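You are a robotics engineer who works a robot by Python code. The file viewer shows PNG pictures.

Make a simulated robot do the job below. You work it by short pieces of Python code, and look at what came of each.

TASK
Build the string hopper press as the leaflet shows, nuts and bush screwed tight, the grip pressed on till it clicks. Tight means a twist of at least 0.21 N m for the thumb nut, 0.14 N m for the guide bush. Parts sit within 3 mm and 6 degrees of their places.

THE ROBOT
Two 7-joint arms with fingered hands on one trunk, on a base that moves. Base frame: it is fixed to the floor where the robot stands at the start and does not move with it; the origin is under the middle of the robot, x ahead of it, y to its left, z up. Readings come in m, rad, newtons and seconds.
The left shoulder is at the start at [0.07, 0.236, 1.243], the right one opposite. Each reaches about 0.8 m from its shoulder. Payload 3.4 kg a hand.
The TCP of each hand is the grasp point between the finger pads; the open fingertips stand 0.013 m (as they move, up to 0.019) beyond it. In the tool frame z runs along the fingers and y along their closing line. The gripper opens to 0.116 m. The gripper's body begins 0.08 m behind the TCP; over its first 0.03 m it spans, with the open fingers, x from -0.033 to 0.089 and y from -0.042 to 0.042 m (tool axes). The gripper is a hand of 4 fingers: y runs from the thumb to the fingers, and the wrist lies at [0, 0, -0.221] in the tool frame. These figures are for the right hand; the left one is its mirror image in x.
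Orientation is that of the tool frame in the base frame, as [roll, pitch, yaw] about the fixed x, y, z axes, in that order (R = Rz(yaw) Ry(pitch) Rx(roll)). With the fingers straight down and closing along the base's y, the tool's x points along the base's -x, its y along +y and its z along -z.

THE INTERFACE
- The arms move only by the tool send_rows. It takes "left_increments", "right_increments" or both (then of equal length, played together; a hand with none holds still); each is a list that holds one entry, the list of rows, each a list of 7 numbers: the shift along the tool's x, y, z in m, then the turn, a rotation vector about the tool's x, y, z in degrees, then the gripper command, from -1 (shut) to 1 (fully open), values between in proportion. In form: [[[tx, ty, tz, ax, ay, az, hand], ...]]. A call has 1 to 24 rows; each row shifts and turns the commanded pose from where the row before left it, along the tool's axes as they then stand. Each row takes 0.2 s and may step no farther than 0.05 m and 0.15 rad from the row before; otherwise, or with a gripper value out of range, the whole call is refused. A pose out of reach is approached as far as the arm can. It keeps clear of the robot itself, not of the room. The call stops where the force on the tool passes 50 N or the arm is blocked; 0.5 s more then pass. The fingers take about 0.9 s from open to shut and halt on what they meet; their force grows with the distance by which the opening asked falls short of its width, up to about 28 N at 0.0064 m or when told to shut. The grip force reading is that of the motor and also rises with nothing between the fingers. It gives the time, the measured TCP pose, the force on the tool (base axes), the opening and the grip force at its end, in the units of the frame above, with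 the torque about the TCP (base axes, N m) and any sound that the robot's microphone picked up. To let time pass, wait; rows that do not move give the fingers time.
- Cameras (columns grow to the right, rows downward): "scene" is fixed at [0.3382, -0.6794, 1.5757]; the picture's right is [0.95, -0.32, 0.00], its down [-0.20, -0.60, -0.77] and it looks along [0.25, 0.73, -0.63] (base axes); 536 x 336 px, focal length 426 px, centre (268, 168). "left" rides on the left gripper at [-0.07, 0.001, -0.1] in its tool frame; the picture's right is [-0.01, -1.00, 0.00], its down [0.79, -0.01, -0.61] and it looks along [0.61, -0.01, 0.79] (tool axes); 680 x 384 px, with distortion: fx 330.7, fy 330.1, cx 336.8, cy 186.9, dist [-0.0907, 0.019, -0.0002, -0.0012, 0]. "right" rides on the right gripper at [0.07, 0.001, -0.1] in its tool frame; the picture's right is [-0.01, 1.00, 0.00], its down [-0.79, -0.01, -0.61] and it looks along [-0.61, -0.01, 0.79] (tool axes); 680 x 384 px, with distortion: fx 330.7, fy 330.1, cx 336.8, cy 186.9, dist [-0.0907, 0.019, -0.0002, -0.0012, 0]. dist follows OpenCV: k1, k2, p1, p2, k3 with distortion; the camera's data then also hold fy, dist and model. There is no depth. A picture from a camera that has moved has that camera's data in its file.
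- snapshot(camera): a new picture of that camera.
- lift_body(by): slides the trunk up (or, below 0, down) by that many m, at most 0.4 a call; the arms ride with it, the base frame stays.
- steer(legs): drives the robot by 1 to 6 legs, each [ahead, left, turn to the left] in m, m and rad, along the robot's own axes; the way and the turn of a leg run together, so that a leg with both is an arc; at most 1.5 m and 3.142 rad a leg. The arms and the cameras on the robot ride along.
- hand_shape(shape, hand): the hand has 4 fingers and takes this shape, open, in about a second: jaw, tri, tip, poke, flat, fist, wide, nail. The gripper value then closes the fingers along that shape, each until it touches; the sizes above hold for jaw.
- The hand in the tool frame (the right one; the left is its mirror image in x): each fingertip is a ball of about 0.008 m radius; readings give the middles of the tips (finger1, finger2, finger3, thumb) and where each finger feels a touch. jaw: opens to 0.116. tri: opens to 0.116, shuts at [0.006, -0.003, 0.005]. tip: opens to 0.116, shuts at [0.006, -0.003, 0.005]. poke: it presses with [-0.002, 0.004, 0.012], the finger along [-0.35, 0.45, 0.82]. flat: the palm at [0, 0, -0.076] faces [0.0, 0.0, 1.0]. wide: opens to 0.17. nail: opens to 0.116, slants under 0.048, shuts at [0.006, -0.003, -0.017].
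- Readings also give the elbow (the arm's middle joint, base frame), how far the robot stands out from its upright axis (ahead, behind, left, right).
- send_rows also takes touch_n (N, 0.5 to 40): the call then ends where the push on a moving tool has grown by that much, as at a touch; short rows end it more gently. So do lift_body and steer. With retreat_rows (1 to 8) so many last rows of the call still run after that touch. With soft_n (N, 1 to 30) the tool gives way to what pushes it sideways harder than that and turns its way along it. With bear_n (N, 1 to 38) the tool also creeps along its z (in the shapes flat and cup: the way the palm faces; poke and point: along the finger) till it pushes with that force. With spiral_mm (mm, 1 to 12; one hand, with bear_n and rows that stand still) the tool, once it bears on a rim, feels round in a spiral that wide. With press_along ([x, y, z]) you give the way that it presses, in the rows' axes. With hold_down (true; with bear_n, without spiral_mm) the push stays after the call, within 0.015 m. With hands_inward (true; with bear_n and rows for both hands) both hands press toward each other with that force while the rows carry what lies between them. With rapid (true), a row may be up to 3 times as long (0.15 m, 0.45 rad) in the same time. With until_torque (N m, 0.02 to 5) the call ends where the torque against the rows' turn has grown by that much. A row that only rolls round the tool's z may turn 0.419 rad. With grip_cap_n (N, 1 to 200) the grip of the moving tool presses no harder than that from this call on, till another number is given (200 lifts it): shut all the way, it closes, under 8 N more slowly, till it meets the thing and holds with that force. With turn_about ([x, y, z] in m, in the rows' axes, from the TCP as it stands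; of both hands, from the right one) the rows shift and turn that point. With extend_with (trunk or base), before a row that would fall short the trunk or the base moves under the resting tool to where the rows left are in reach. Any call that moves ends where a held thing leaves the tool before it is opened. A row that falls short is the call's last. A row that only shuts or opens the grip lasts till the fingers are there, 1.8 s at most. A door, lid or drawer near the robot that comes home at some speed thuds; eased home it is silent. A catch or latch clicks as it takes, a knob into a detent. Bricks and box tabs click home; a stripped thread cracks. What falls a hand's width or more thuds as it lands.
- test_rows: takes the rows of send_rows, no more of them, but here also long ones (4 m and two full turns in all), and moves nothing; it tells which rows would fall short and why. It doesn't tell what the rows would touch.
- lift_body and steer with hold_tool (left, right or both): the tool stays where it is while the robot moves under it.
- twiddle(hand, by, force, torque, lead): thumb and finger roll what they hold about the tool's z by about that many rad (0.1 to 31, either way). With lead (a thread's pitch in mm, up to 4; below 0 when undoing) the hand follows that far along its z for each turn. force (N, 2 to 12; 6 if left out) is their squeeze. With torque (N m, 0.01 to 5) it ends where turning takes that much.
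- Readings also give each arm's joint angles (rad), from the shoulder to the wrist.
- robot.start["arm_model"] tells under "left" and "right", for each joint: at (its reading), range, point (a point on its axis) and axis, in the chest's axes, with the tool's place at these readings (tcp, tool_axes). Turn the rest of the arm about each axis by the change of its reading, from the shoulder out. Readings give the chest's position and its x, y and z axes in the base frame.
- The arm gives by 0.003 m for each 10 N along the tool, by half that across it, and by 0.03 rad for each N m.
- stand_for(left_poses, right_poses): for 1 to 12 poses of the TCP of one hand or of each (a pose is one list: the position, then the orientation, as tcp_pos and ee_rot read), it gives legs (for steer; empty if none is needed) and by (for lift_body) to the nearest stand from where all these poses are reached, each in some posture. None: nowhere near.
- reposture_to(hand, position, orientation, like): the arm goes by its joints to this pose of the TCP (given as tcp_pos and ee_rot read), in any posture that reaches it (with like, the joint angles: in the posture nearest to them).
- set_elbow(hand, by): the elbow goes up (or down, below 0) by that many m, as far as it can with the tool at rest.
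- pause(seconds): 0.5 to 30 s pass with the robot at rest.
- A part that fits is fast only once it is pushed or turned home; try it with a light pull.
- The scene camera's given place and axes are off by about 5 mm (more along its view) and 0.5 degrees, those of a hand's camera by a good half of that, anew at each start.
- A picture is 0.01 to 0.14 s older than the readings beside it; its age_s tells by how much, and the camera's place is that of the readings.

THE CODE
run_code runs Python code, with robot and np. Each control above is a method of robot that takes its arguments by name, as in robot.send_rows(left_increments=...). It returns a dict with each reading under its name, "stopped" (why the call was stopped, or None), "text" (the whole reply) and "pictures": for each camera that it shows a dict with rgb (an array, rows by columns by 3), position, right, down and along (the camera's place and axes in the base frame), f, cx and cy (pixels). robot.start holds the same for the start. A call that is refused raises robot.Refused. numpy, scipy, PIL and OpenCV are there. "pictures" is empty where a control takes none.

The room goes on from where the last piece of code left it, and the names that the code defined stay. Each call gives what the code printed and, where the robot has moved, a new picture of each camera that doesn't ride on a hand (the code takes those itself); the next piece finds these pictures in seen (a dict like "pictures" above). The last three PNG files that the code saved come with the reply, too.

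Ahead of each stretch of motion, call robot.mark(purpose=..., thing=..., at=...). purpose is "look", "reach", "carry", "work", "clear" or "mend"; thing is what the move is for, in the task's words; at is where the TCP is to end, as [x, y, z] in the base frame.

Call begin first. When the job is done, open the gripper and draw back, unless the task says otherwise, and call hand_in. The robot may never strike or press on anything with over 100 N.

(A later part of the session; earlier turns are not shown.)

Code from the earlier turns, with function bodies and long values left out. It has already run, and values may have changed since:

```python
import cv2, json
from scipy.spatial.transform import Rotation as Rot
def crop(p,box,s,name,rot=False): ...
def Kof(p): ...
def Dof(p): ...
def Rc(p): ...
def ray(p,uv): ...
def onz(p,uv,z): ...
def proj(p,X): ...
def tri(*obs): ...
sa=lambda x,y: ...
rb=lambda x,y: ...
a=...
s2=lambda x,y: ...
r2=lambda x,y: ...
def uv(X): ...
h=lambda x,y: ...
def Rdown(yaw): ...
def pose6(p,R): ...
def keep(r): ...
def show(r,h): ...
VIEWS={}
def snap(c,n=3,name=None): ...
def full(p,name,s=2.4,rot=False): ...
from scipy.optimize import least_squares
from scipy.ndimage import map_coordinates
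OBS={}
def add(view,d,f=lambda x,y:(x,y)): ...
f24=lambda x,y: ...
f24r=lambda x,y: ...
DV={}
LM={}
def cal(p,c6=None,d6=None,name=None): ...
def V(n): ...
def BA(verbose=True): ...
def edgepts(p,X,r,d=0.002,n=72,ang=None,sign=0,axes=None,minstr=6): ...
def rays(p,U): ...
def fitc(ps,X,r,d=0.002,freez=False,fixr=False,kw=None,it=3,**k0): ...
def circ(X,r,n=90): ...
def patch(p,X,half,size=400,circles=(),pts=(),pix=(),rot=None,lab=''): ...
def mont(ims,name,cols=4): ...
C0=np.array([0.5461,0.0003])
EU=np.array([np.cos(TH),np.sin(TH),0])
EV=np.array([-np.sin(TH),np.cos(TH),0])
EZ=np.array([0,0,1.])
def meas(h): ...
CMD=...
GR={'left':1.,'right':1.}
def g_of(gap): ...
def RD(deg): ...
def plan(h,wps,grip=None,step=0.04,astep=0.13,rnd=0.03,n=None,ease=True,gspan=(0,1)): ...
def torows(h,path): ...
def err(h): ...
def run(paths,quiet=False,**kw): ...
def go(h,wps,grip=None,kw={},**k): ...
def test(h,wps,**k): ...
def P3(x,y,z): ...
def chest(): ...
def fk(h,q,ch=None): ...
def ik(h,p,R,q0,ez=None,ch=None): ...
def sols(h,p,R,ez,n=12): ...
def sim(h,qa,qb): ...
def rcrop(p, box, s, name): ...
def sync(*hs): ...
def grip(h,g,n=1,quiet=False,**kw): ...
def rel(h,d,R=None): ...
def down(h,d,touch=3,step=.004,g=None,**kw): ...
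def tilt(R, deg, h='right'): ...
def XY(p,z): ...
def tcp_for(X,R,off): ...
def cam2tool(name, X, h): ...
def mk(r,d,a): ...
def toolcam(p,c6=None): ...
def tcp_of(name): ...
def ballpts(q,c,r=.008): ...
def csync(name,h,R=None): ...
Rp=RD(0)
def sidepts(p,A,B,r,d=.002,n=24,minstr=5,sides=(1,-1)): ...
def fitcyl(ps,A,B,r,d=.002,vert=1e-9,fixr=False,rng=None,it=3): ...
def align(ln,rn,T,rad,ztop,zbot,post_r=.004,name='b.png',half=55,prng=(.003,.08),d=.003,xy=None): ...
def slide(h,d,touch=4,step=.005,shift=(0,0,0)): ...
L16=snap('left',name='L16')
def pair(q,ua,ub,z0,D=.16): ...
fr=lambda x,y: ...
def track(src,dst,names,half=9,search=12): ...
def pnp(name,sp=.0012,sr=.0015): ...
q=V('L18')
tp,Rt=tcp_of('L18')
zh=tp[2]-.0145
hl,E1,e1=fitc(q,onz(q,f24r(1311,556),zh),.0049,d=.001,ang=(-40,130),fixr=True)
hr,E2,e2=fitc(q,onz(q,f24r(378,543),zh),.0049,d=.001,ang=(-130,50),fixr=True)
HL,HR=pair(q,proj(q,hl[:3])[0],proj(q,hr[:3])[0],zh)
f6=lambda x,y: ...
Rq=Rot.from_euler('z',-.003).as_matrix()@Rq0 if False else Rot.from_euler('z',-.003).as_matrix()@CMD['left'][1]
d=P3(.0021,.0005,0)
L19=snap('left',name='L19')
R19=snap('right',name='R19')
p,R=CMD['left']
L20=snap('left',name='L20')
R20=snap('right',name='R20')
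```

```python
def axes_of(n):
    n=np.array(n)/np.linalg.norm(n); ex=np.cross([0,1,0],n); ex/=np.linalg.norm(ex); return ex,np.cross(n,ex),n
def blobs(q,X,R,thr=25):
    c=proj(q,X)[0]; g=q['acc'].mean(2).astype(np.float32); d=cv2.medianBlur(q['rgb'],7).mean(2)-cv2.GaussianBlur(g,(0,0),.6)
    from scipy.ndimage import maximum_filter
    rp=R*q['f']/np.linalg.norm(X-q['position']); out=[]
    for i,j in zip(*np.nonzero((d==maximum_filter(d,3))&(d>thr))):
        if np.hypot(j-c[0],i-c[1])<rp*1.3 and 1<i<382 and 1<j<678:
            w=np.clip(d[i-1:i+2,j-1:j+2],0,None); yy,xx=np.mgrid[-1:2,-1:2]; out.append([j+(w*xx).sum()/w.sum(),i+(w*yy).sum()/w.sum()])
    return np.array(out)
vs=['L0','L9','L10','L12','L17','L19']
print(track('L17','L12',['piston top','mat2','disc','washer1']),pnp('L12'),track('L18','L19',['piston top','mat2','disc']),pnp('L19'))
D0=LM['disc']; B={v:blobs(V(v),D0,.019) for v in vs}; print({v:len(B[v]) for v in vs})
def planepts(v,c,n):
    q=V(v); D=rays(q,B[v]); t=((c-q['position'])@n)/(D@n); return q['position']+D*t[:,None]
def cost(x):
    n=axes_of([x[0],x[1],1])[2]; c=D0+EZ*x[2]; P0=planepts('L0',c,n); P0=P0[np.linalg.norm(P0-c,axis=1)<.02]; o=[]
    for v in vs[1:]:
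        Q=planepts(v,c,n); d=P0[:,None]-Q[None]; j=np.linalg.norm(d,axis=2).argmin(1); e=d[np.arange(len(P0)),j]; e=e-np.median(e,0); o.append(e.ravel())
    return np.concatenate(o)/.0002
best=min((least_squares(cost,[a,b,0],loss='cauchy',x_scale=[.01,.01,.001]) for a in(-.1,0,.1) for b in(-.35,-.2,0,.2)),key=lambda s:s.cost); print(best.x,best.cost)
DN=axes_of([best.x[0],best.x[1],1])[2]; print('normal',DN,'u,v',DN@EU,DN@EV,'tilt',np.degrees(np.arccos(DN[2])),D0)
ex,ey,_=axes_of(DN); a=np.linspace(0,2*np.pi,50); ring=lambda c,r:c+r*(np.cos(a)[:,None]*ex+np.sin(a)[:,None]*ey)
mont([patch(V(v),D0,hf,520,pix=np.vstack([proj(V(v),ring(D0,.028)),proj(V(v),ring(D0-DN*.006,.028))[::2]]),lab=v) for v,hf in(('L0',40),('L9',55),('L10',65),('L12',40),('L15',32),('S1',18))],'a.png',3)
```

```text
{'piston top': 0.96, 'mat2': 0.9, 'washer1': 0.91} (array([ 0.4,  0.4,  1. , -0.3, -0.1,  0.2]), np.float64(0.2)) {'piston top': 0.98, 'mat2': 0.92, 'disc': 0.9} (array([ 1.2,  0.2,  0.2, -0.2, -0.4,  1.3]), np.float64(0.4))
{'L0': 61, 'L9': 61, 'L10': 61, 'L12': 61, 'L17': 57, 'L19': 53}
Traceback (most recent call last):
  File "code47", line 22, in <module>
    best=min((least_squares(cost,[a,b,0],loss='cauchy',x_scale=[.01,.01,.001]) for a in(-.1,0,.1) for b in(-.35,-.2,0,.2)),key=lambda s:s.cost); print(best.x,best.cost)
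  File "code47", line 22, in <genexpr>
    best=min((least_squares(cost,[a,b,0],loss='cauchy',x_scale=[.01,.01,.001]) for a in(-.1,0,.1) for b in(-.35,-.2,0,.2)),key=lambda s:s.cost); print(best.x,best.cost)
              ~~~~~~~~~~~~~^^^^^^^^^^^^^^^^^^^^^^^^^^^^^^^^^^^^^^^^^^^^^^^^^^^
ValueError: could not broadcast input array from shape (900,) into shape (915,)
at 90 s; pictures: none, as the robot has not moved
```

```python
vs=['L0','L9','L10','L12']
def cost(x):
    n=axes_of([x[0],x[1],1])[2]; c=D0+EZ*x[2]; P0=planepts('L0',c,n); P0=P0-P0.mean(0); o=[]
    for v in vs[1:]:
        Q=planepts(v,c,n); Q=Q-Q.mean(0); d=P0[:,None]-Q[None]; j=np.linalg.norm(d,axis=2).argmin(1); o.append(d[np.arange(len(P0)),j].ravel())
    return np.r_[np.concatenate(o)/.0002,x[2]/.001]
best=min((least_squares(cost,[a,b,0],loss='cauchy',x_scale=[.01,.01,.001]) for a in(-.1,0,.1) for b in(-.35,-.2,0,.2)),key=lambda s:s.cost); print(best.x,best.cost)
DN=axes_of([best.x[0],best.x[1],1])[2]; print('normal',DN,'u,v',DN@EU,DN@EV,'tilt',np.degrees(np.arccos(DN[2])),D0,[planepts(v,D0,DN).mean(0) for v in vs])
ex,ey,_=axes_of(DN); a=np.linspace(0,2*np.pi,50); ring=lambda c,r:c+r*(np.cos(a)[:,None]*ex+np.sin(a)[:,None]*ey)
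mont([patch(V(v),D0,hf,520,pix=np.vstack([proj(V(v),ring(D0,.028)),proj(V(v),ring(D0-DN*.006,.028))[::2]]),lab=v) for v,hf in(('L0',40),('L9',55),('L10',65),('L12',40),('L15',32),('S1',18))],'a.png',3)
```

```text
[ 0.0488 -0.2892  0.0003] 65.79168140588885
normal [ 0.0469 -0.2775  0.9596] u,v -0.0005580879161292824 -0.28143834201333545 tilt 16.346101260543108 [0.4496 0.2395 0.8758] [array([0.448 , 0.2392, 0.8758]), array([0.4484, 0.2393, 0.8758]), array([0.449 , 0.2396, 0.8759]), array([0.4481, 0.2409, 0.8763])]
at 90 s; pictures: a.png
```

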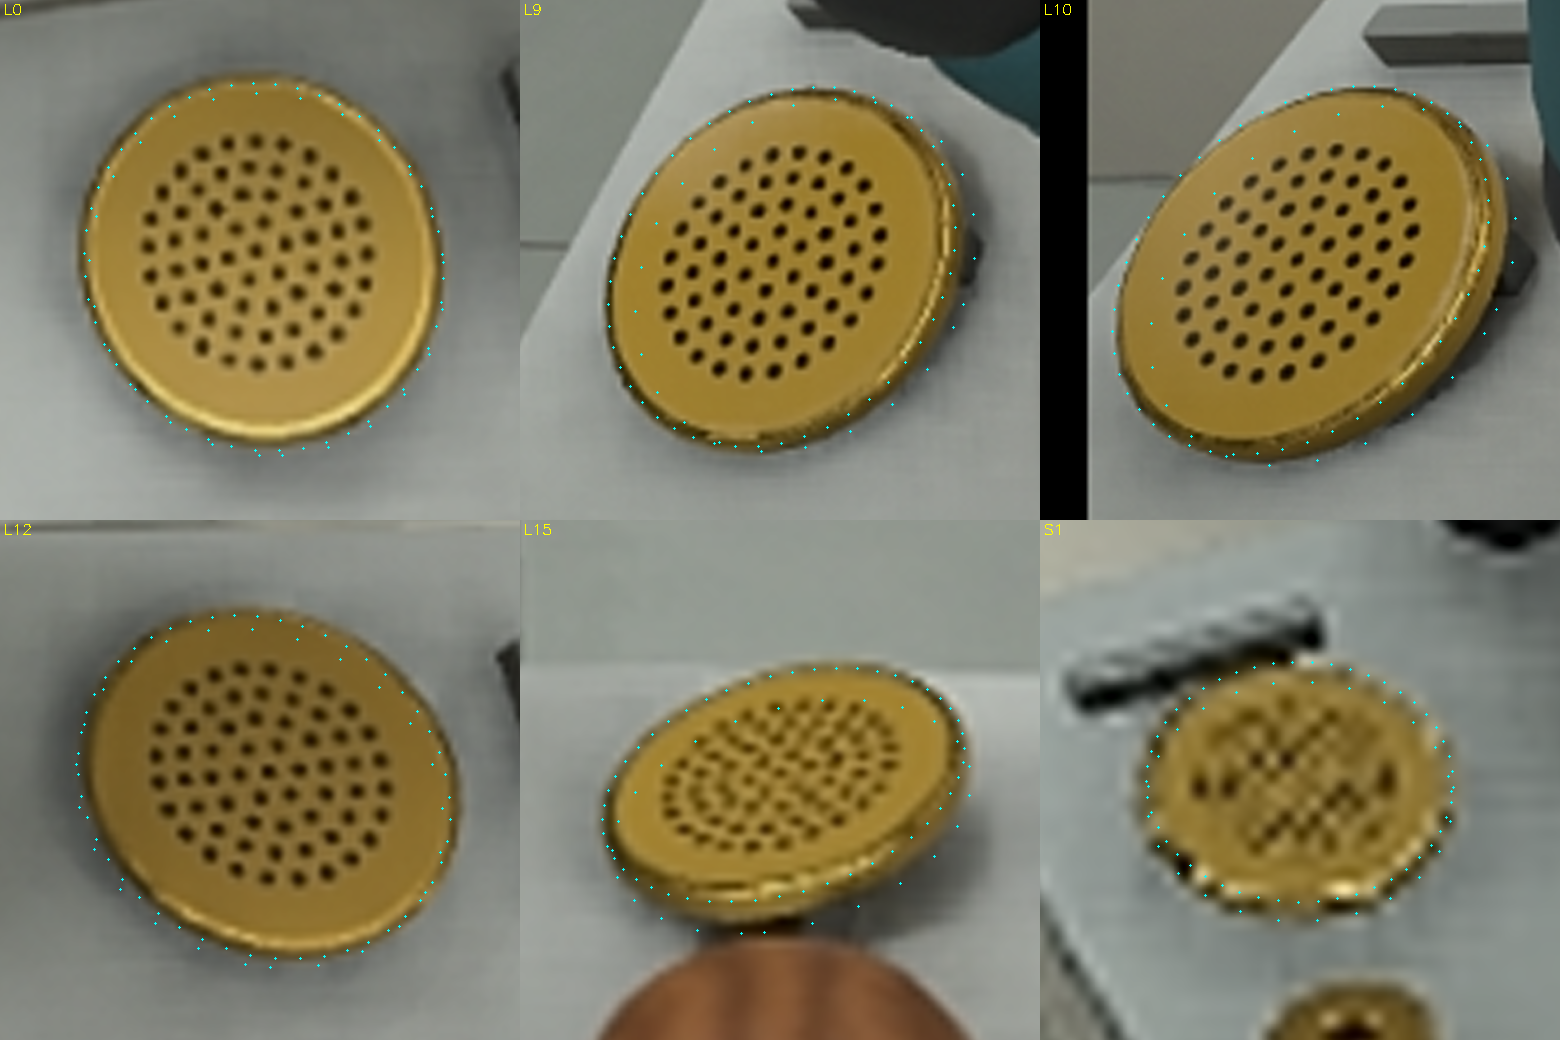

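```python
D0=P3(.4486,.2395,.8758); print('disc uv',uv(D0))
for z in(.8695,.871):
    print(z,'free rail',[uv(onz(V('L3'),f24r(*c),z)) for c in[(134,717),(298,727),(122,741),(288,752)]],[uv(onz(V('L12'),f24r(*c),z)) for c in[(1317,704),(1336,702),(1355,814),(1376,812)]])
print(tri((V('L3'),f24r(134,717)),(V('L12'),f24r(1336,702))),tri((V('L3'),f24r(288,752)),(V('L12'),f24r(1355,814))))
def W(u,v,z): return P3(*C0,0)+EU*u+EV*v+EZ*z
grid=[W(u,v,.8695) for u in(-.03,-.025,-.02) for v in(.25,.255,.26)]
mont([patch(V(v),W(-.028,.255,.868),hf,800,pts=grid,lab=v) for v,hf in(('L10',22),('L15',14),('L9',20),('L4',24))],'a.png',2)
```

```text
disc uv [-0.0558  0.2522]
0.8695 free rail [array([-0.0807,  0.3129]), array([-0.0307,  0.3127]), array([-0.0806,  0.306 ]), array([-0.0308,  0.3058])] [array([-0.0798,  0.3053]), array([-0.0806,  0.315 ]), array([-0.0296,  0.305 ]), array([-0.0301,  0.3149])]
0.871 free rail [array([-0.0793,  0.3124]), array([-0.0297,  0.3122]), array([-0.0792,  0.3055]), array([-0.0298,  0.3053])] [array([-0.0792,  0.3043]), array([-0.08 ,  0.314]), array([-0.0292,  0.304 ]), array([-0.0298,  0.3139])]
(array([0.4153, 0.2952, 0.8718]), [np.float64(0.7), np.float64(0.7)]) (array([0.4653, 0.296 , 0.8703]), [np.float64(0.6), np.float64(0.6)])
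at 90 s; pictures: a.png
```

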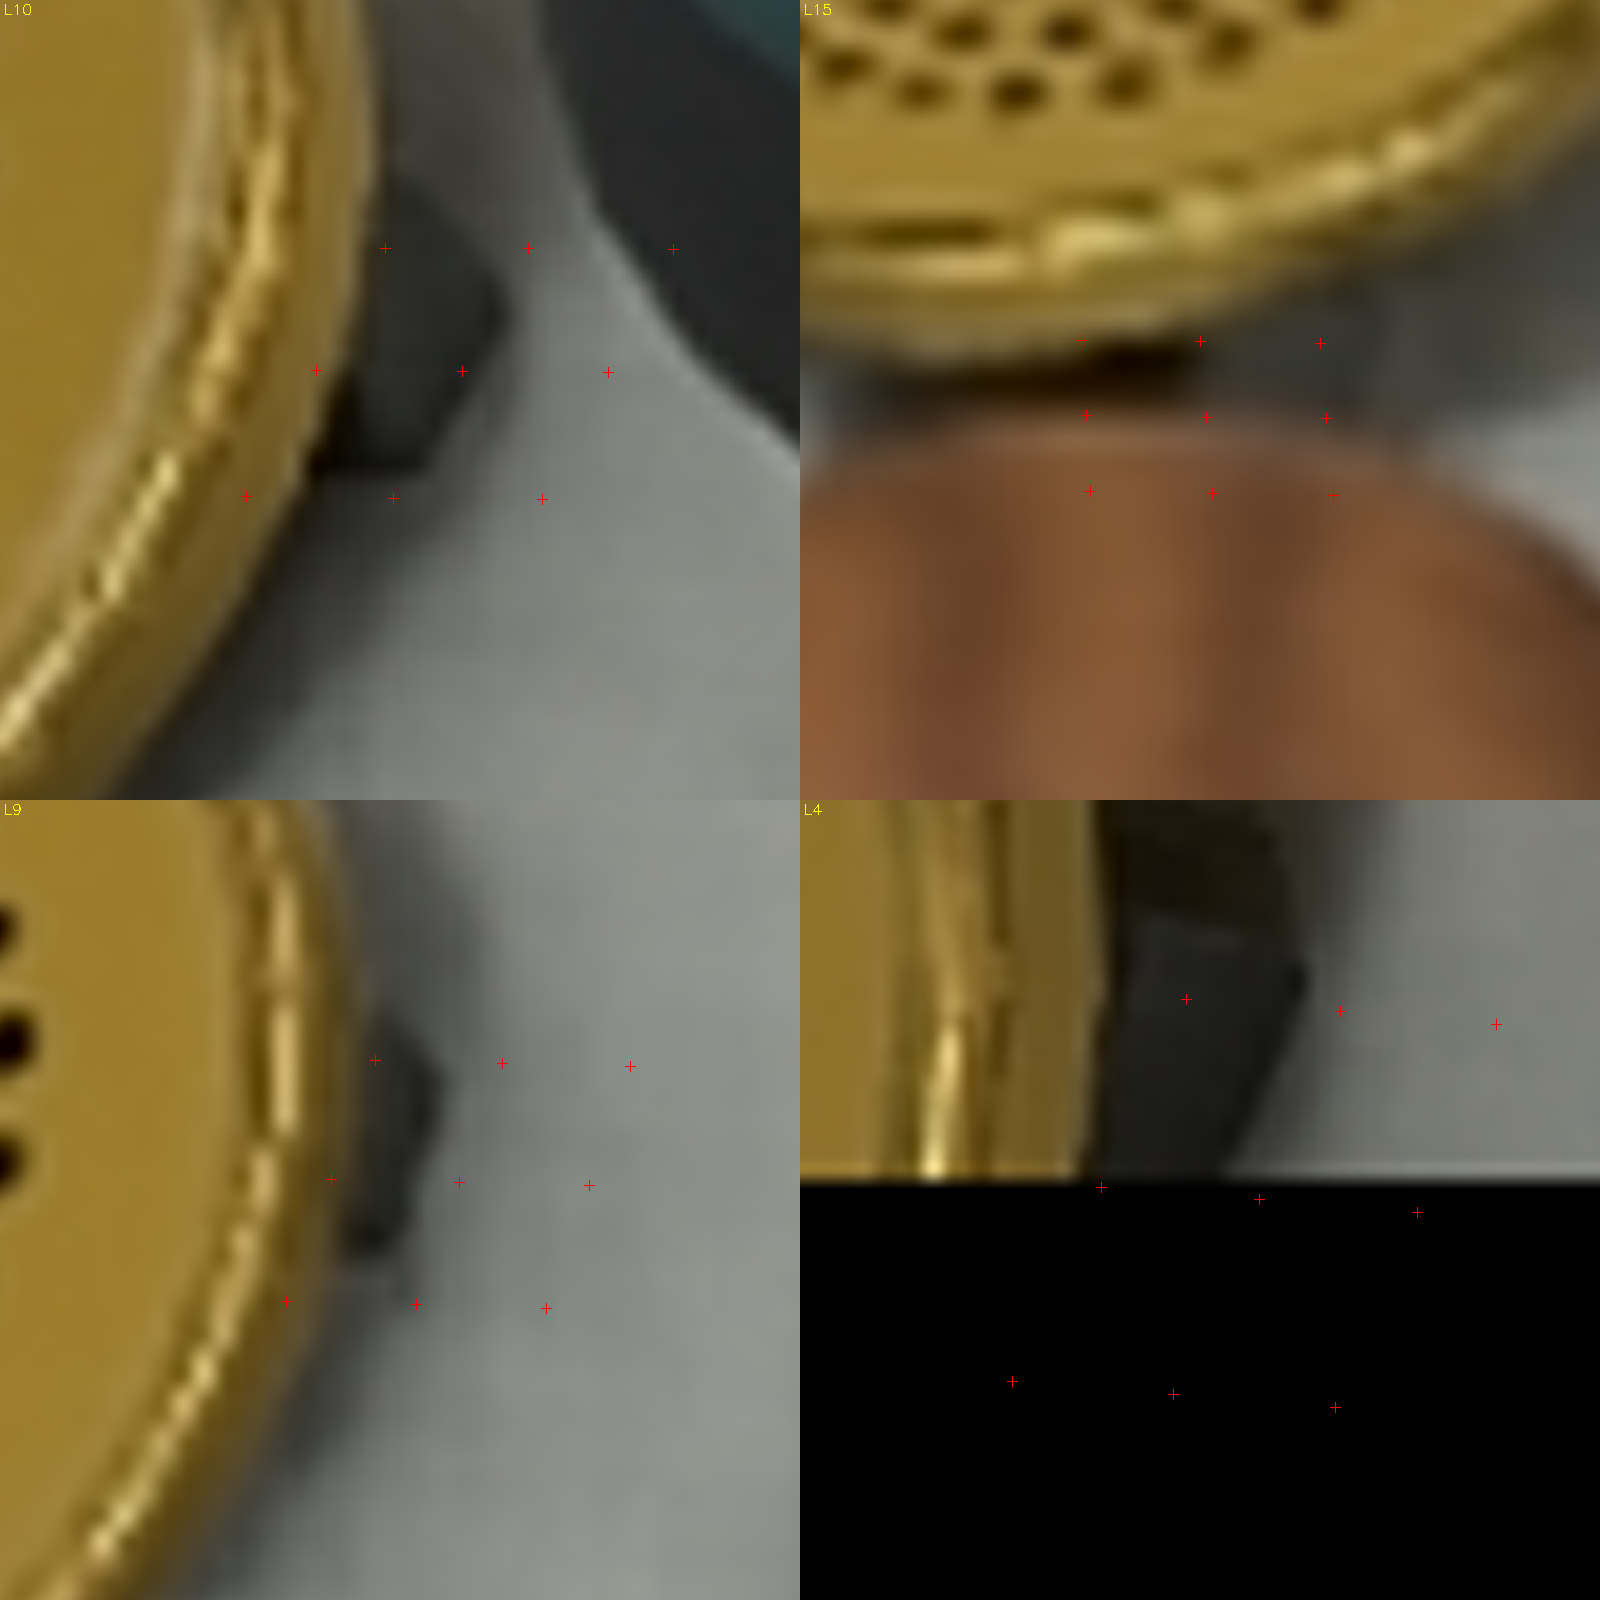

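```python
def onx(q,uvp,x):
    o,d=ray(q,uvp); return o+d*(x-o[0])/d[0]
q=toolcam(L16)
for c in [(1080,670),(1125,662),(1185,612),(1222,590),(1280,570),(1345,515),(1420,500),(1490,460),(1503,425),(610,668),(560,650),(510,610),(470,582),(400,555),(315,483),(250,440),(225,390)]: print(c,(onx(q,f24r(*c),-.019)*1000).round(1))
kn=tri((V('L1'),f24(615,244)),(V('L15'),f24r(889,324)),(V('R0'),rb(157,812)),(V('S0'),s2(366,494))); print(kn,uv(kn[0]))
x,E,e=fitc([V('L1'),V('L2')],kn[0],.026,d=.003); print(x,e,uv(x))
mont([patch(V(v),kn[0],hf,520,circles=[x],pts=[XY(x,z) for z in(.8635,.88,.9,.91)],lab=v) for v,hf in(('L1',35),('L15',35),('L16',50),('R19',22),('L9',55),('S0',15))],'a.png',3)
```

```text
(1080, 670) [-19.   39.7  20.6]
(1125, 662) [-19.   46.2  17.6]
(1185, 612) [-19.   49.6   0.7]
(1222, 590) [-19.   52.4  -5.7]
(1280, 570) [-19.   58.1 -11. ]
(1345, 515) [-19.   60.3 -23.7]
(1420, 500) [-19.   68.  -26.9]
(1490, 460) [-19.   71.6 -34.5]
(1503, 425) [-19.   69.  -40.3]
(610, 668) [-19.  -36.4  21.8]
(560, 650) [-19.  -42.9  15.4]
(510, 610) [-19.  -46.8   2.3]
(470, 582) [-19.  -49.9  -5.6]
(400, 555) [-19.  -57.  -12.3]
(315, 483) [-19.  -60.6 -27.9]
(250, 440) [-19.  -64.3 -35.6]
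(225, 390) [-19.  -62.4 -43.5]
(array([0.5334, 0.2507, 0.8861]), [np.float64(0.4), np.float64(0.2), np.float64(0.3), np.float64(0.1)]) [0.0297 0.2489]
[0.5323 0.2504 0.8861 0.0264] 0.4896748443618138 [0.0285 0.2488]
at 90 s; pictures: a.png
```

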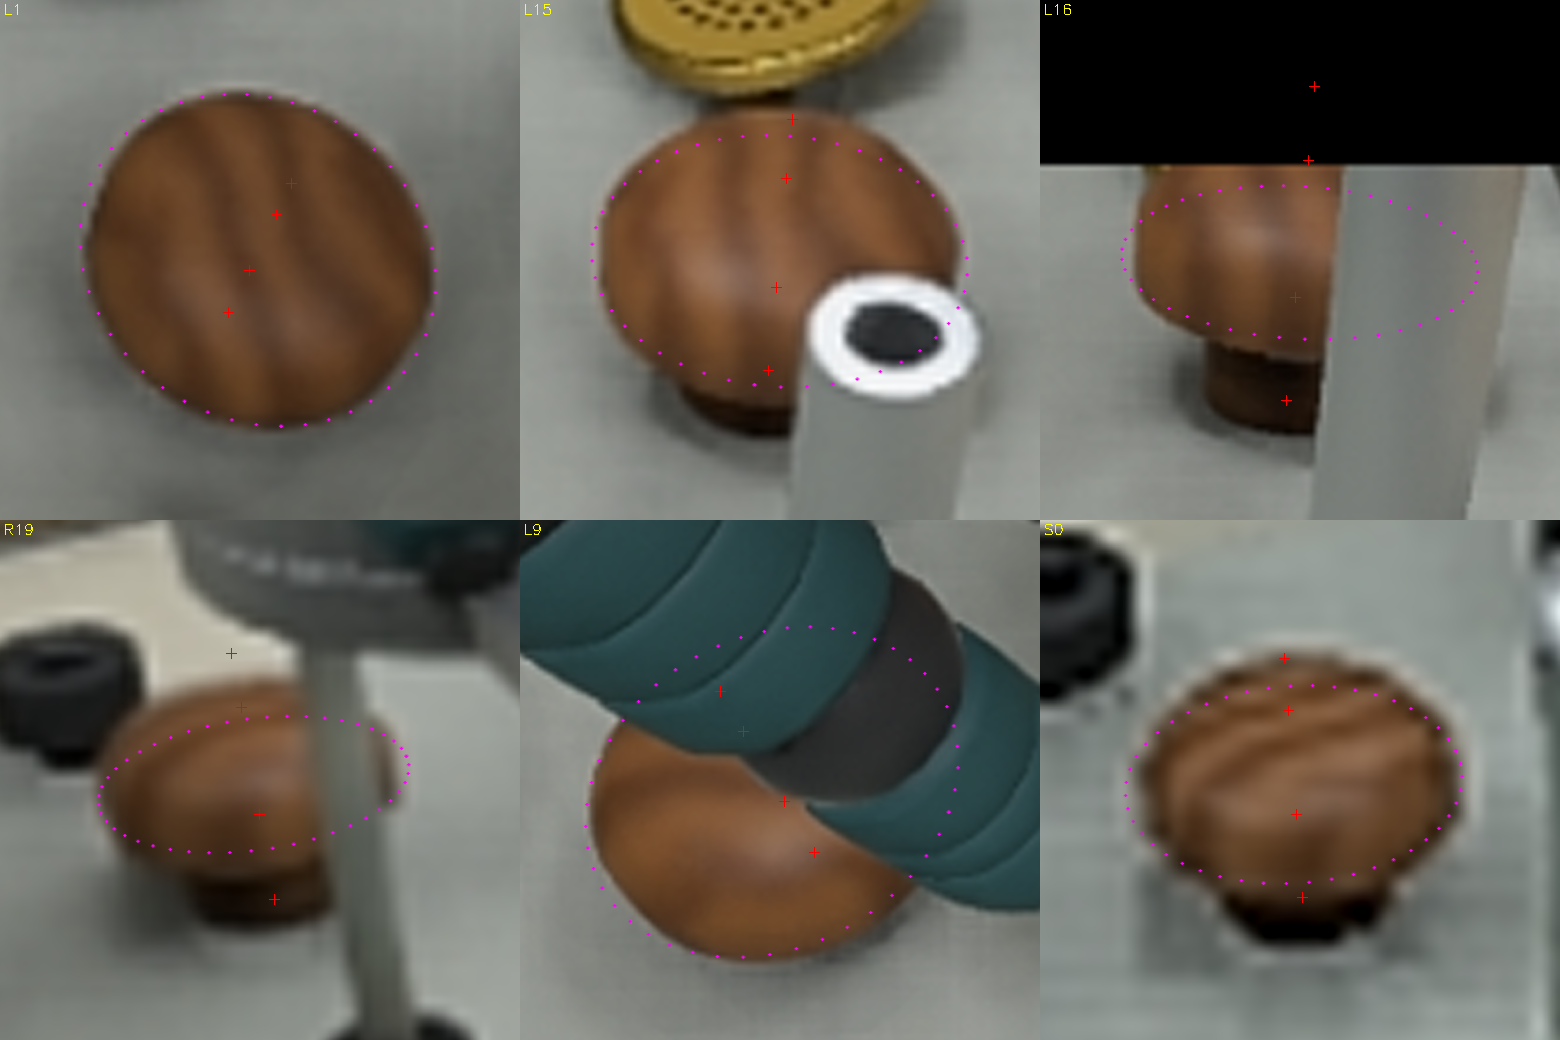

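```python
Rd=tilt(RD(-90),13,'left'); print(Rd[:,2]@EV,Rd[:,2]@EU)
DM=D0-DN*.0023   # disc's mid-plane centre
pg=tcp_for(DM+DN*.0021,Rd,(0,.0004,.0048)); ph=pg-Rd[:,2]*.05; print(pg,ph)
p=CMD['left'][0]; CMD['left']=(p,Rp)
test('left',[(XY(p,1.08),Rp),(ph+EZ*.1,Rd),(ph,Rd),(pg,Rd)])
robot.mark(purpose='clear',thing='cradle (grey bridge with cup)',at=list(XY(p,1.08)))
r=grip('left',g_of(.068),quiet=True)
robot.mark(purpose='reach',thing='perforated disc',at=list(pg))
r=go('left',[(XY(p,1.09),Rp),(P3(.48,.13,1.10),RD(-40)),(ph+EZ*.09,Rd),(ph,Rd)],grip=g_of(.056),gspan=(.4,.8),step=.042,rnd=.025)
L21=snap('left',name='L21'); full(L21,'a.png',rot=True); R21=snap('right',name='R21'); rcrop(R21,(480,160,1000,680),5,'b.png')
```

```text
0.22495105434386495 -3.936499205937814e-18
[0.4484 0.2384 0.8803] [0.4503 0.2273 0.929 ]
every row is in reach
left fingertips at the last pose, as now bent (base frame): [[0.485, 0.227, 0.872], [0.479, 0.264, 0.879], [0.411, 0.252, 0.879], [0.419, 0.216, 0.872]]
t 96.4 stop: None | left pos [0.4503, 0.2289, 0.9282] rot [-3.139, -0.228, 1.742] F [-0.9, -0.5, -0.1] M [0.02, -0.01, 0.0] gap 0.0561 gf 0.1 q [1.354, 1.066, -1.74, 2.368, -1.92, 1.628, -1.632]
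   > left joints allow a turn about the tool's z of: [1.396, -4.712]
   err mm,mrad [ 0.   1.6 -0.8] [0.7 2.7 2.5]
at 96 s; pictures: scene, a.png, b.png
```

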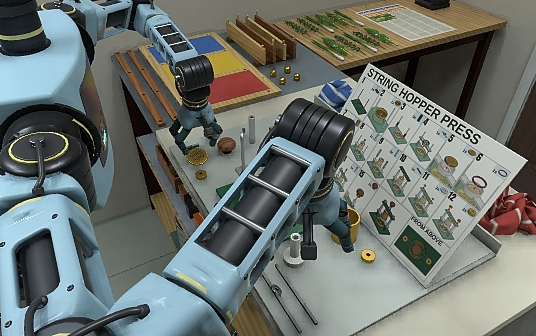

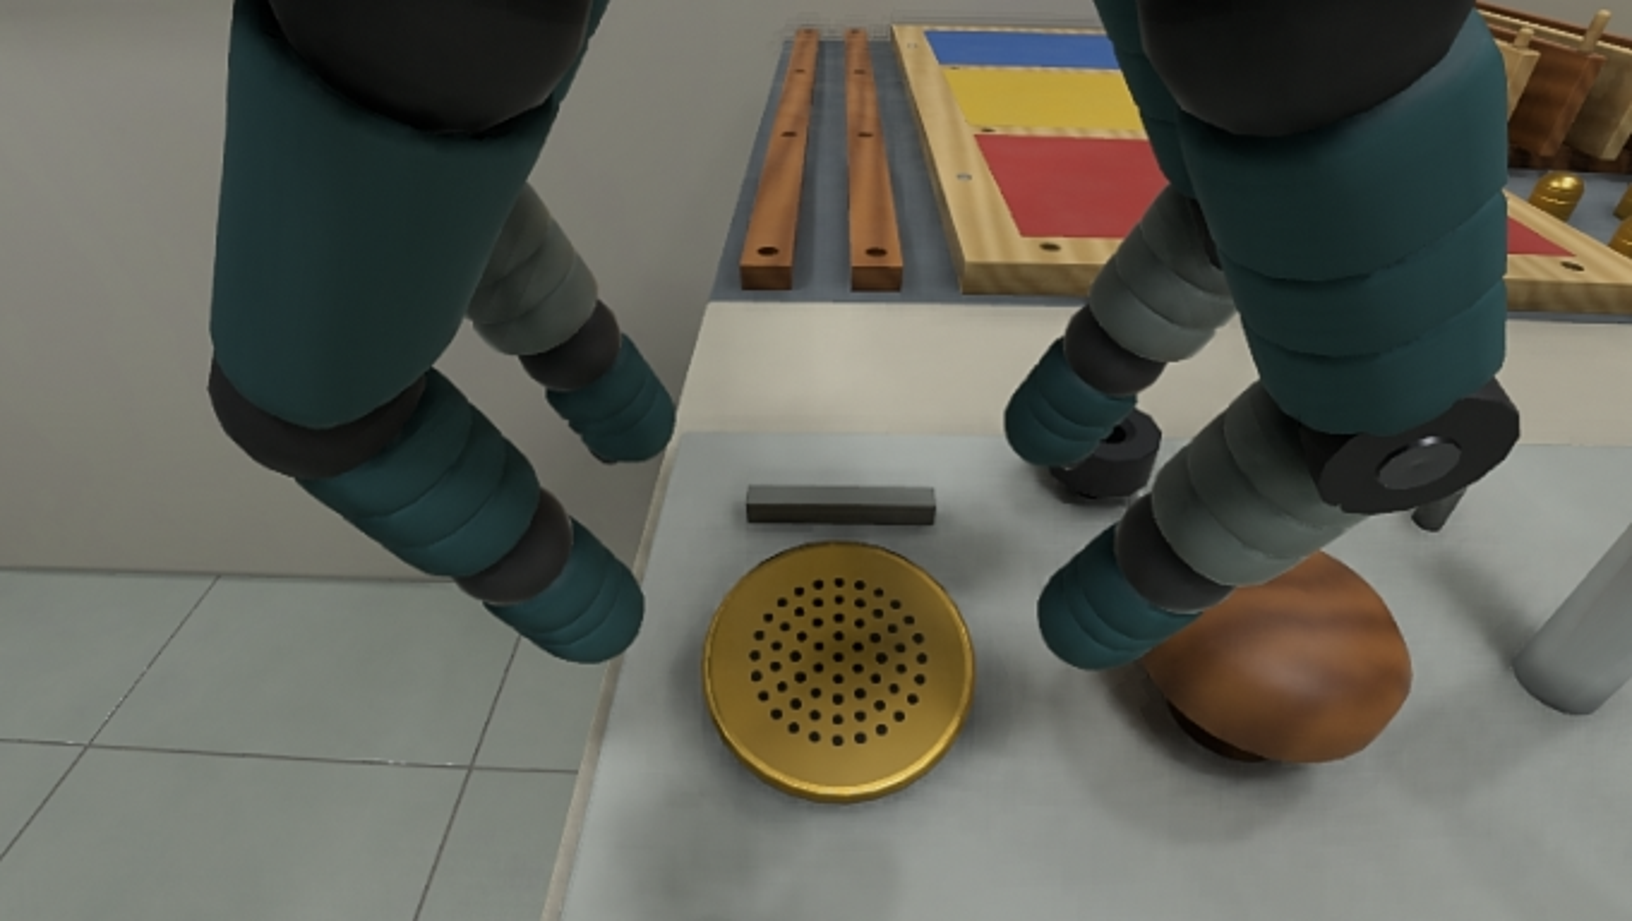

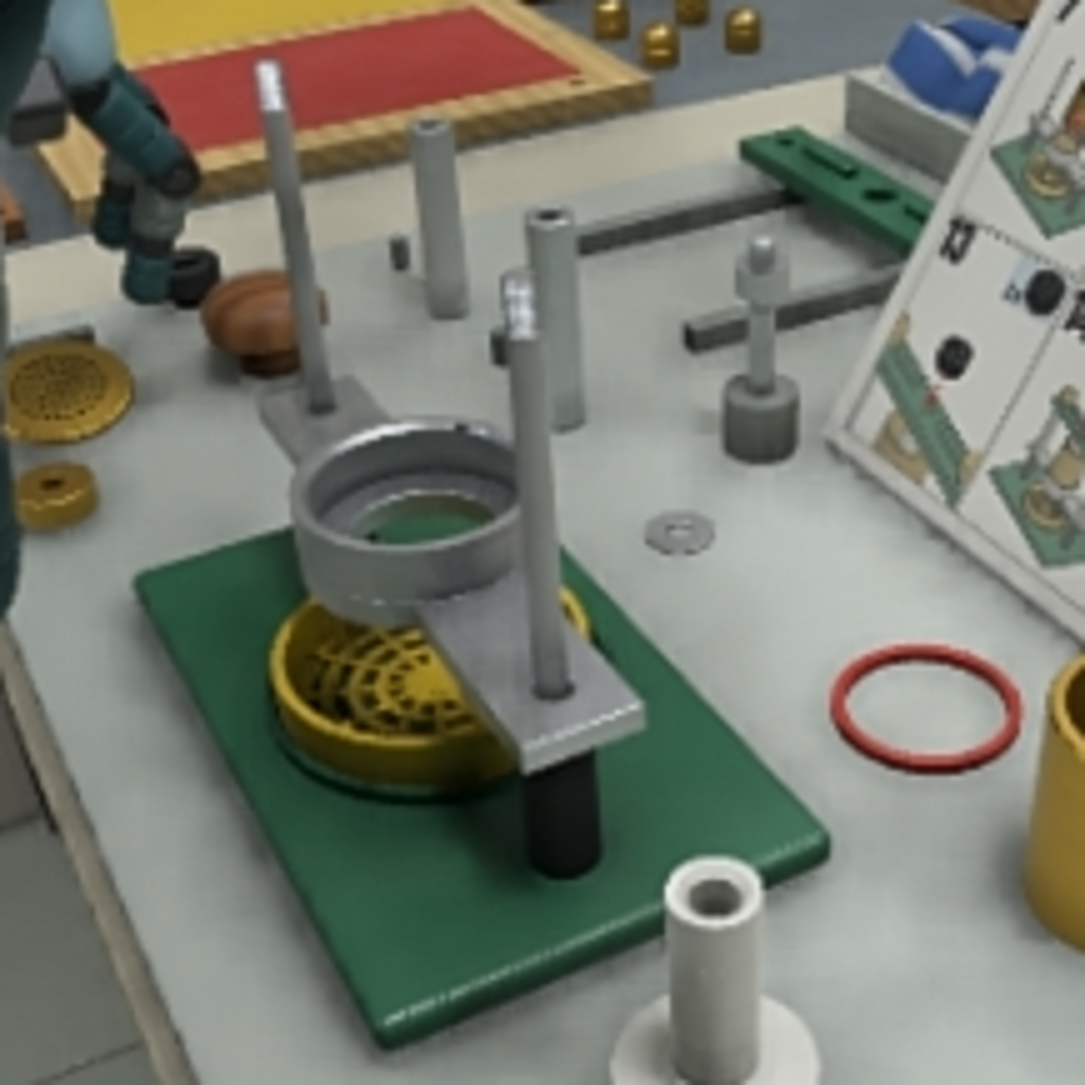

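```python
add('L21',{'disc':(838,657)},f24r); print(pnp('L21'))
print(cam2tool('L21',D0,'left'),onz(V('L21'),f24r(838,657),D0[2]))
csync('L21','left',Rd)
r=go('left',[(pg-Rd[:,2]*.006,Rd)],step=.025)
p=CMD['left'][0]
r=run({'left':[(p+Rd[:,2]*.002*(i+1),Rd,GR['left']) for i in range(5)]},touch_n=2); CMD['left']=(CMD['left'][0],Rd)
L22=snap('left',name='L22'); full(L22,'a.png',rot=True); print(tcp_of('L22')[0])
```

```text
(array([-0.5,  0.3,  0.3,  0.1,  0.1,  0.1]), np.float64(0.04000000000000001))
[-0.0018  0.0004  0.0536] [0.4496 0.2396 0.8758]
t 97.5 stop: None | left pos [0.4482, 0.2362, 0.8865] rot [-3.139, -0.229, 1.742] F [0.9, 1.0, -0.5] M [0.0, 0.03, -0.01] gap 0.0561 gf 0.0 q [1.274, 1.063, -1.801, 2.311, -2.037, 1.548, -1.648]
   > left joints allow a turn about the tool's z of: [1.396, -4.712]
   err mm,mrad [-0.4 -0.9  0.4] [1.6 2.8 2.5]
t 99.1 stop: stopped in row 5 (left hand): the force on the tool changed by as much as was asked; the commanded pose now lies on the row's line, as far along as the tool got | left pos [0.4476, 0.2359, 0.8806] rot [-3.139, -0.226, 1.742] F [-0.3, 0.5, 4.3] M [-0.07, 0.0, -0.02] gap 0.0563 gf 0.1 q [1.26, 1.059, -1.81, 2.297, -2.054, 1.531, -1.651]
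   > left_touch: [[-0.0228, 0.0399, 0.0126], -, -, [-0.0239, -0.0409, 0.0137]]
   > left joints allow a turn about the tool's z of: [1.396, -4.712]
   > stopped in row 5 (left hand): the force on the tool changed by as much as was asked; the commanded pose now lies on the row's line, as far along as the tool got
   err mm,mrad [-0.6 -3.4  4.2] [-1.3  2.3  2.5]
[0.449  0.2371 0.8819]
at 99 s; pictures: scene, a.png
```

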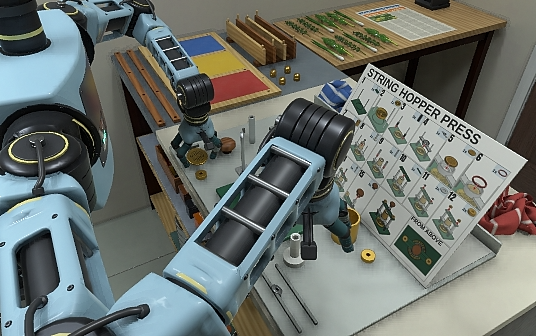

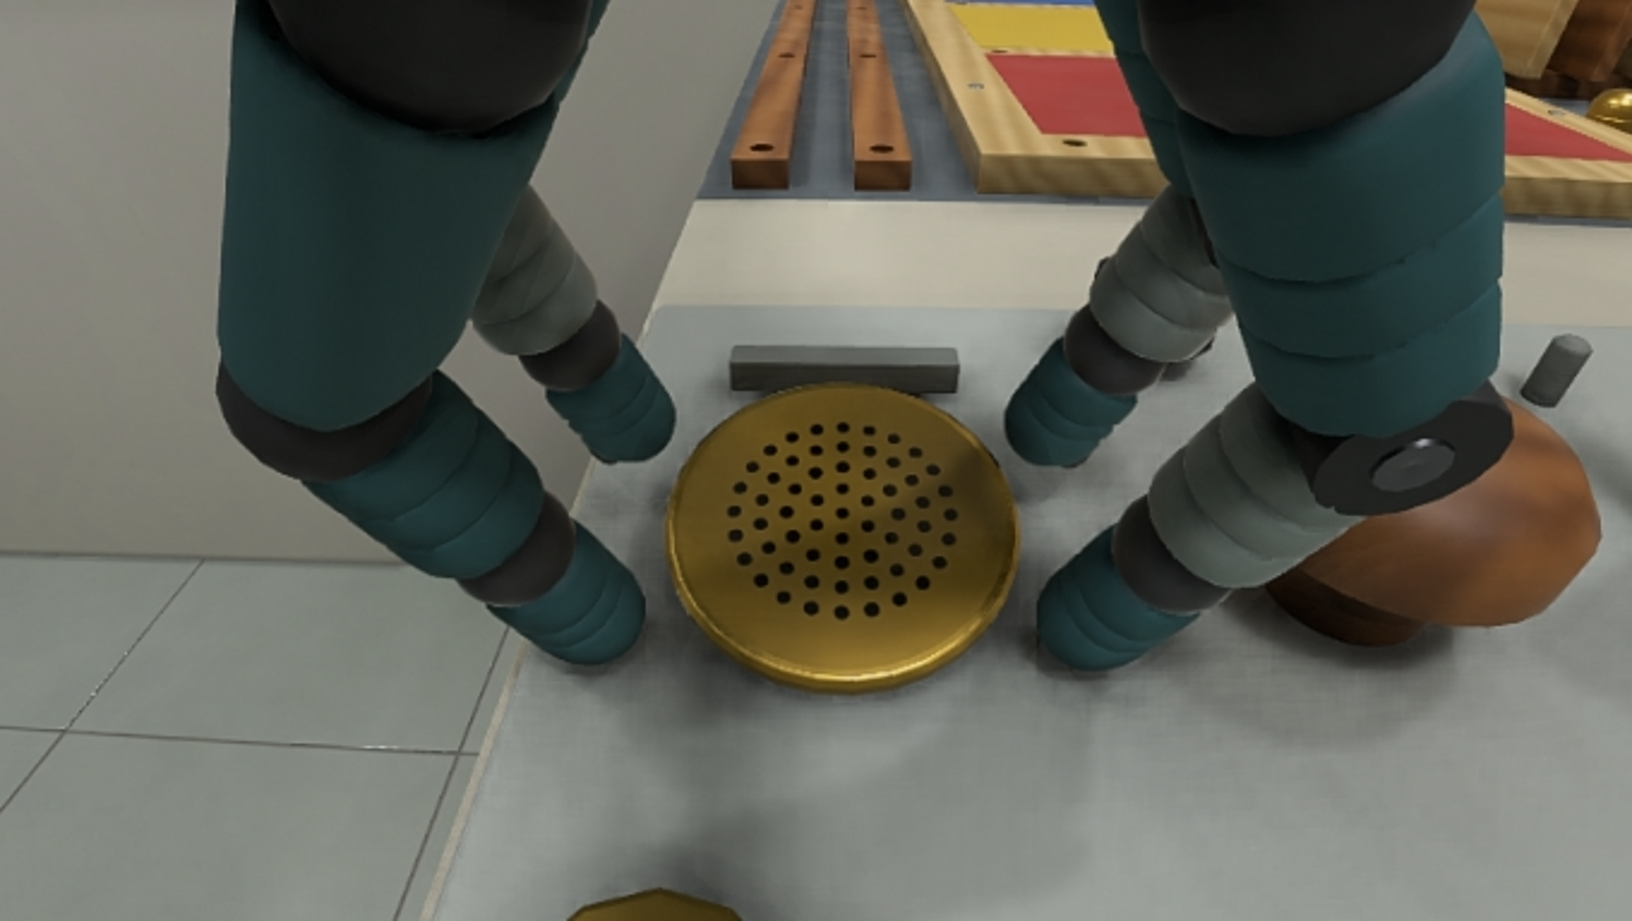

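```python
p=CMD['left'][0]+EZ*.0007+EV*.0008
r=run({'left':[(p,Rd,GR['left']),(p,Rd,-1),(p,Rd,-1)]},grip_cap_n=7); print(r['left_fingertips'])
L23=snap('left',name='L23'); full(L23,'a.png',rot=True)
```

```text
t 100.3 stop: None | left pos [0.4478, 0.2377, 0.8805] rot [-3.14, -0.228, 1.742] F [0.0, -0.4, 1.1] M [-0.01, -0.04, 0.0] gap 0.042 gf 5.5 q [1.262, 1.061, -1.81, 2.297, -2.056, 1.532, -1.653]
   > left_touch: [[-0.0164, 0.0262, 0.0087], [0.0156, 0.023, 0.0061], [0.014, -0.0226, 0.0065], [-0.0165, -0.0229, 0.0082]]
   > left joints allow a turn about the tool's z of: [1.396, -4.712]
   err mm,mrad [ 0.3  1.  -0.8] [0.8 1.7 2.3]
[[-0.0189, 0.0305, 0.0047], [0.0192, 0.0286, 0.0052], [0.0189, -0.028, 0.0053], [-0.0181, -0.0284, 0.0053]]
at 100 s; pictures: scene, a.png
```

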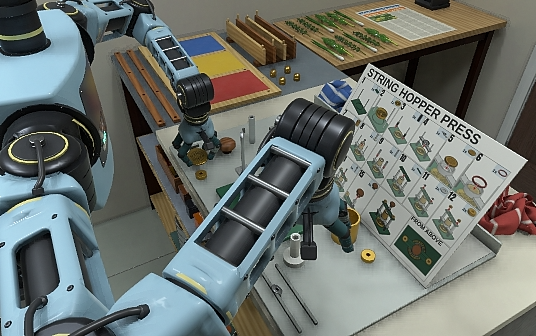

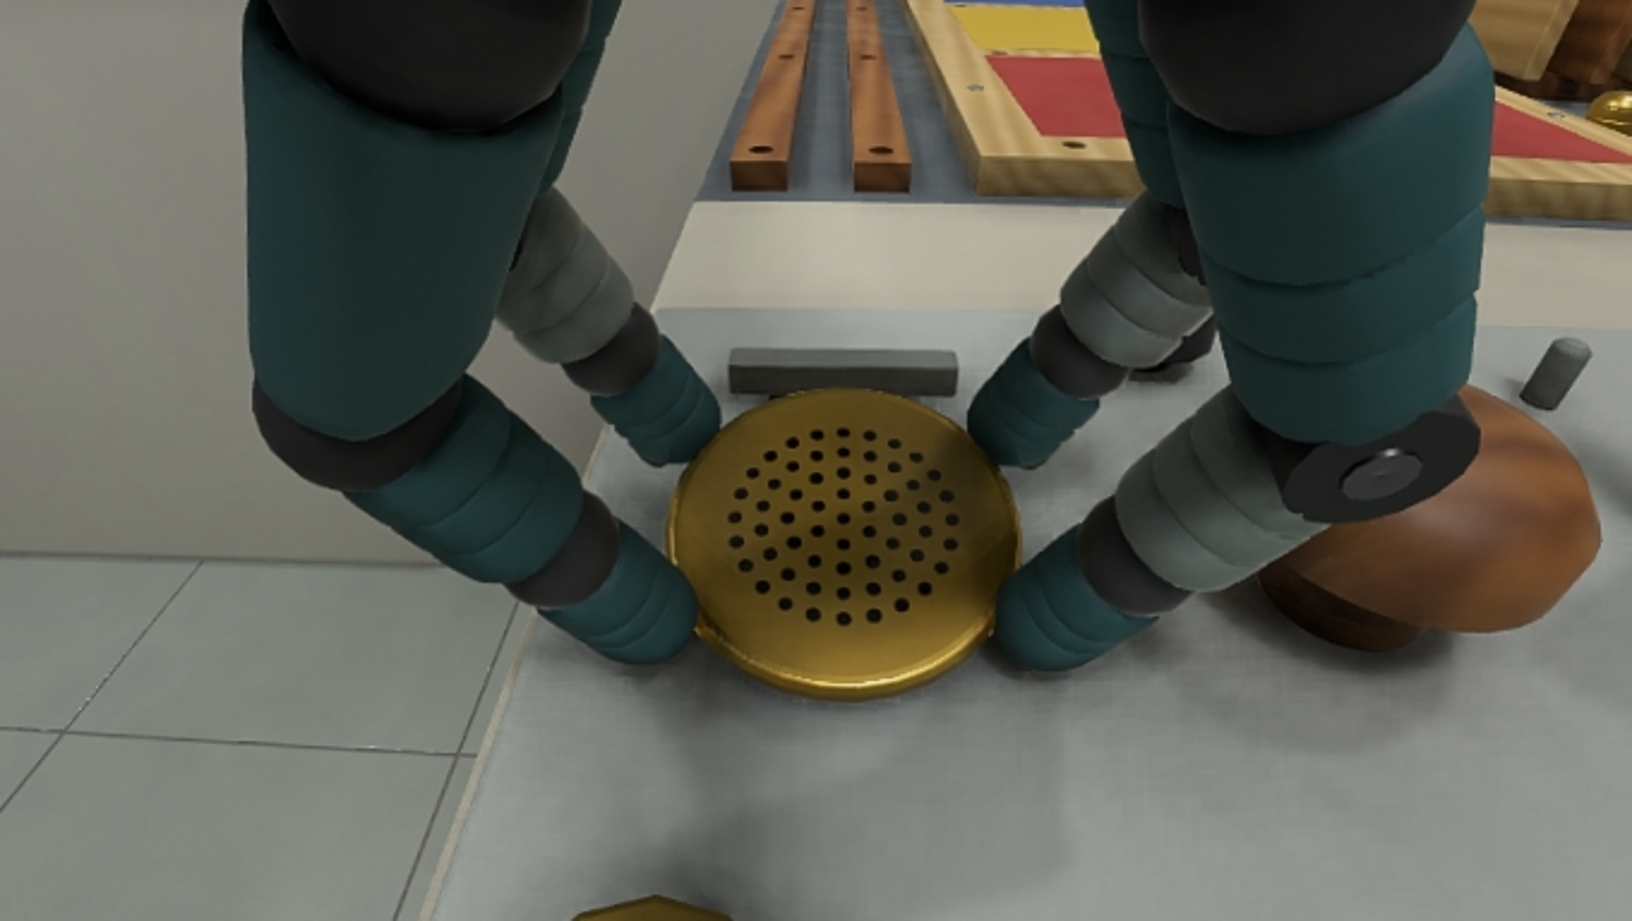

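```python
robot.mark(purpose='carry',thing='perforated disc',at=[.545,-.002,.958])
p=CMD['left'][0]
r=run({'left':[(p+EZ*z,Rd,-1) for z in(.003,.009,.017,.025)]})
L24=snap('left',name='L24'); full(L24,'a.png',rot=True)
```

```text
t 101.6 stop: stopped in row 4 (left hand): the held thing left the tool; the commanded pose is now the measured one | left pos [0.4485, 0.238, 0.8916] rot [-3.139, -0.228, 1.742] F [-0.6, -0.2, -0.4] M [0.02, 0.0, 0.0] gap 0.0175 gf 0.0 q [1.276, 1.073, -1.791, 2.32, -2.03, 1.555, -1.655]
   > left joints allow a turn about the tool's z of: [1.396, -4.712]
   > stopped in row 4 (left hand): the held thing left the tool; the commanded pose is now the measured one
   err mm,mrad [  1.    1.3 -14.7] [0.7 2.7 2.5]
at 102 s; pictures: scene, a.png
```

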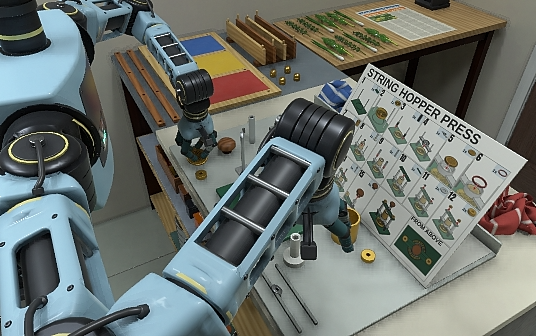

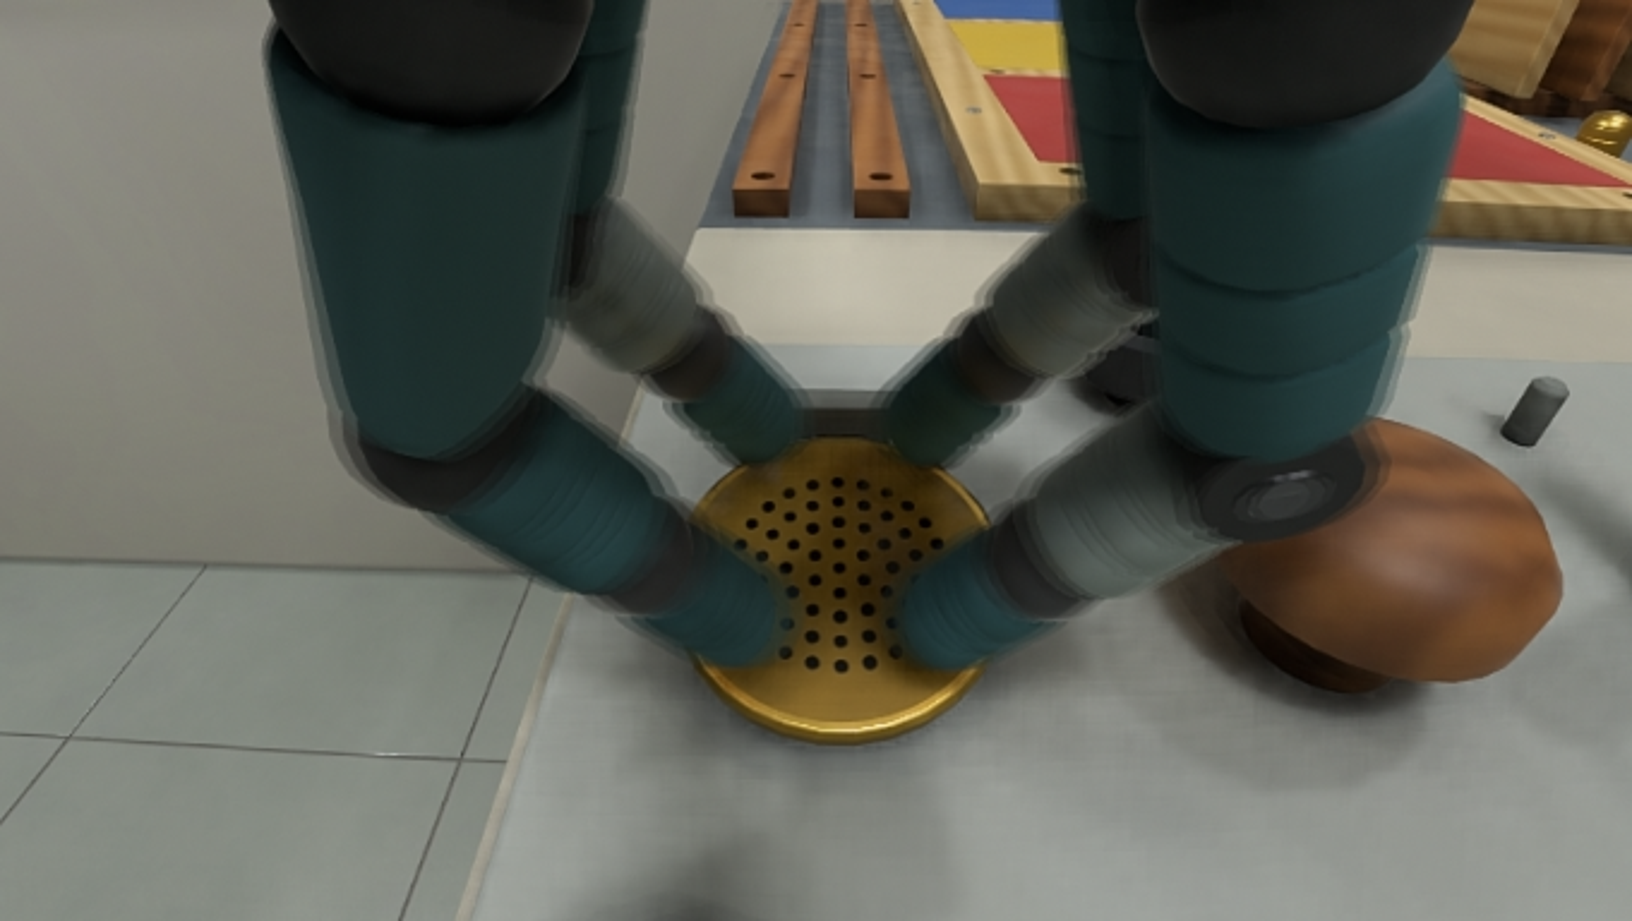

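```python
Rd2=tilt(RD(-90),15,'left')
CMD['left']=(CMD['left'][0],Rd)
upd=axes_of(DN); EH=EV-DN*(DN@EV); EH/=np.linalg.norm(EH)   # up the disc's slope
def disc_tcp(D0): return tcp_for(D0-DN*.0023-EH*.006,Rd2,(-.019,.0004,.0048))
pg=disc_tcp(D0); print(pg)
robot.mark(purpose='mend',thing='perforated disc',at=list(pg))
p=CMD['left'][0]; g=g_of(.064); pm=pg-Rd2[:,2]*.017
r=run({'left':[(p+EZ*.004,Rd,g*.5-.5),((p+pm)/2+EZ*.004,Rd2,g),(pm,Rd2,g),(pm,Rd2,g),(pm,Rd2,g)]})
L25=snap('left',name='L25'); full(L25,'a.png',rot=True); print(tcp_of('L25')[0])
B['L25']=blobs(V('L25'),D0,.019); print(len(B['L25']),planepts('L25',D0,DN).mean(0),np.median(planepts('L25',D0,DN),0))
```

```text
[0.4462 0.2513 0.8815]
t 103.3 stop: None | left pos [0.4469, 0.2452, 0.8966] rot [-3.136, -0.261, 1.739] F [0.3, -0.3, 0.5] M [0.0, 0.04, -0.02] gap 0.0641 gf 0.1 q [1.288, 1.084, -1.791, 2.327, -2.021, 1.592, -1.66]
   > left joints allow a turn about the tool's z of: [1.396, -4.712]
   err mm,mrad [-0.  -1.7 -1.3] [-1.7  5.2  0.4]
[0.445  0.2456 0.8985]
136 [0.4484 0.235  0.8745] [0.4493 0.2334 0.8742]
at 103 s; pictures: scene, a.png
```

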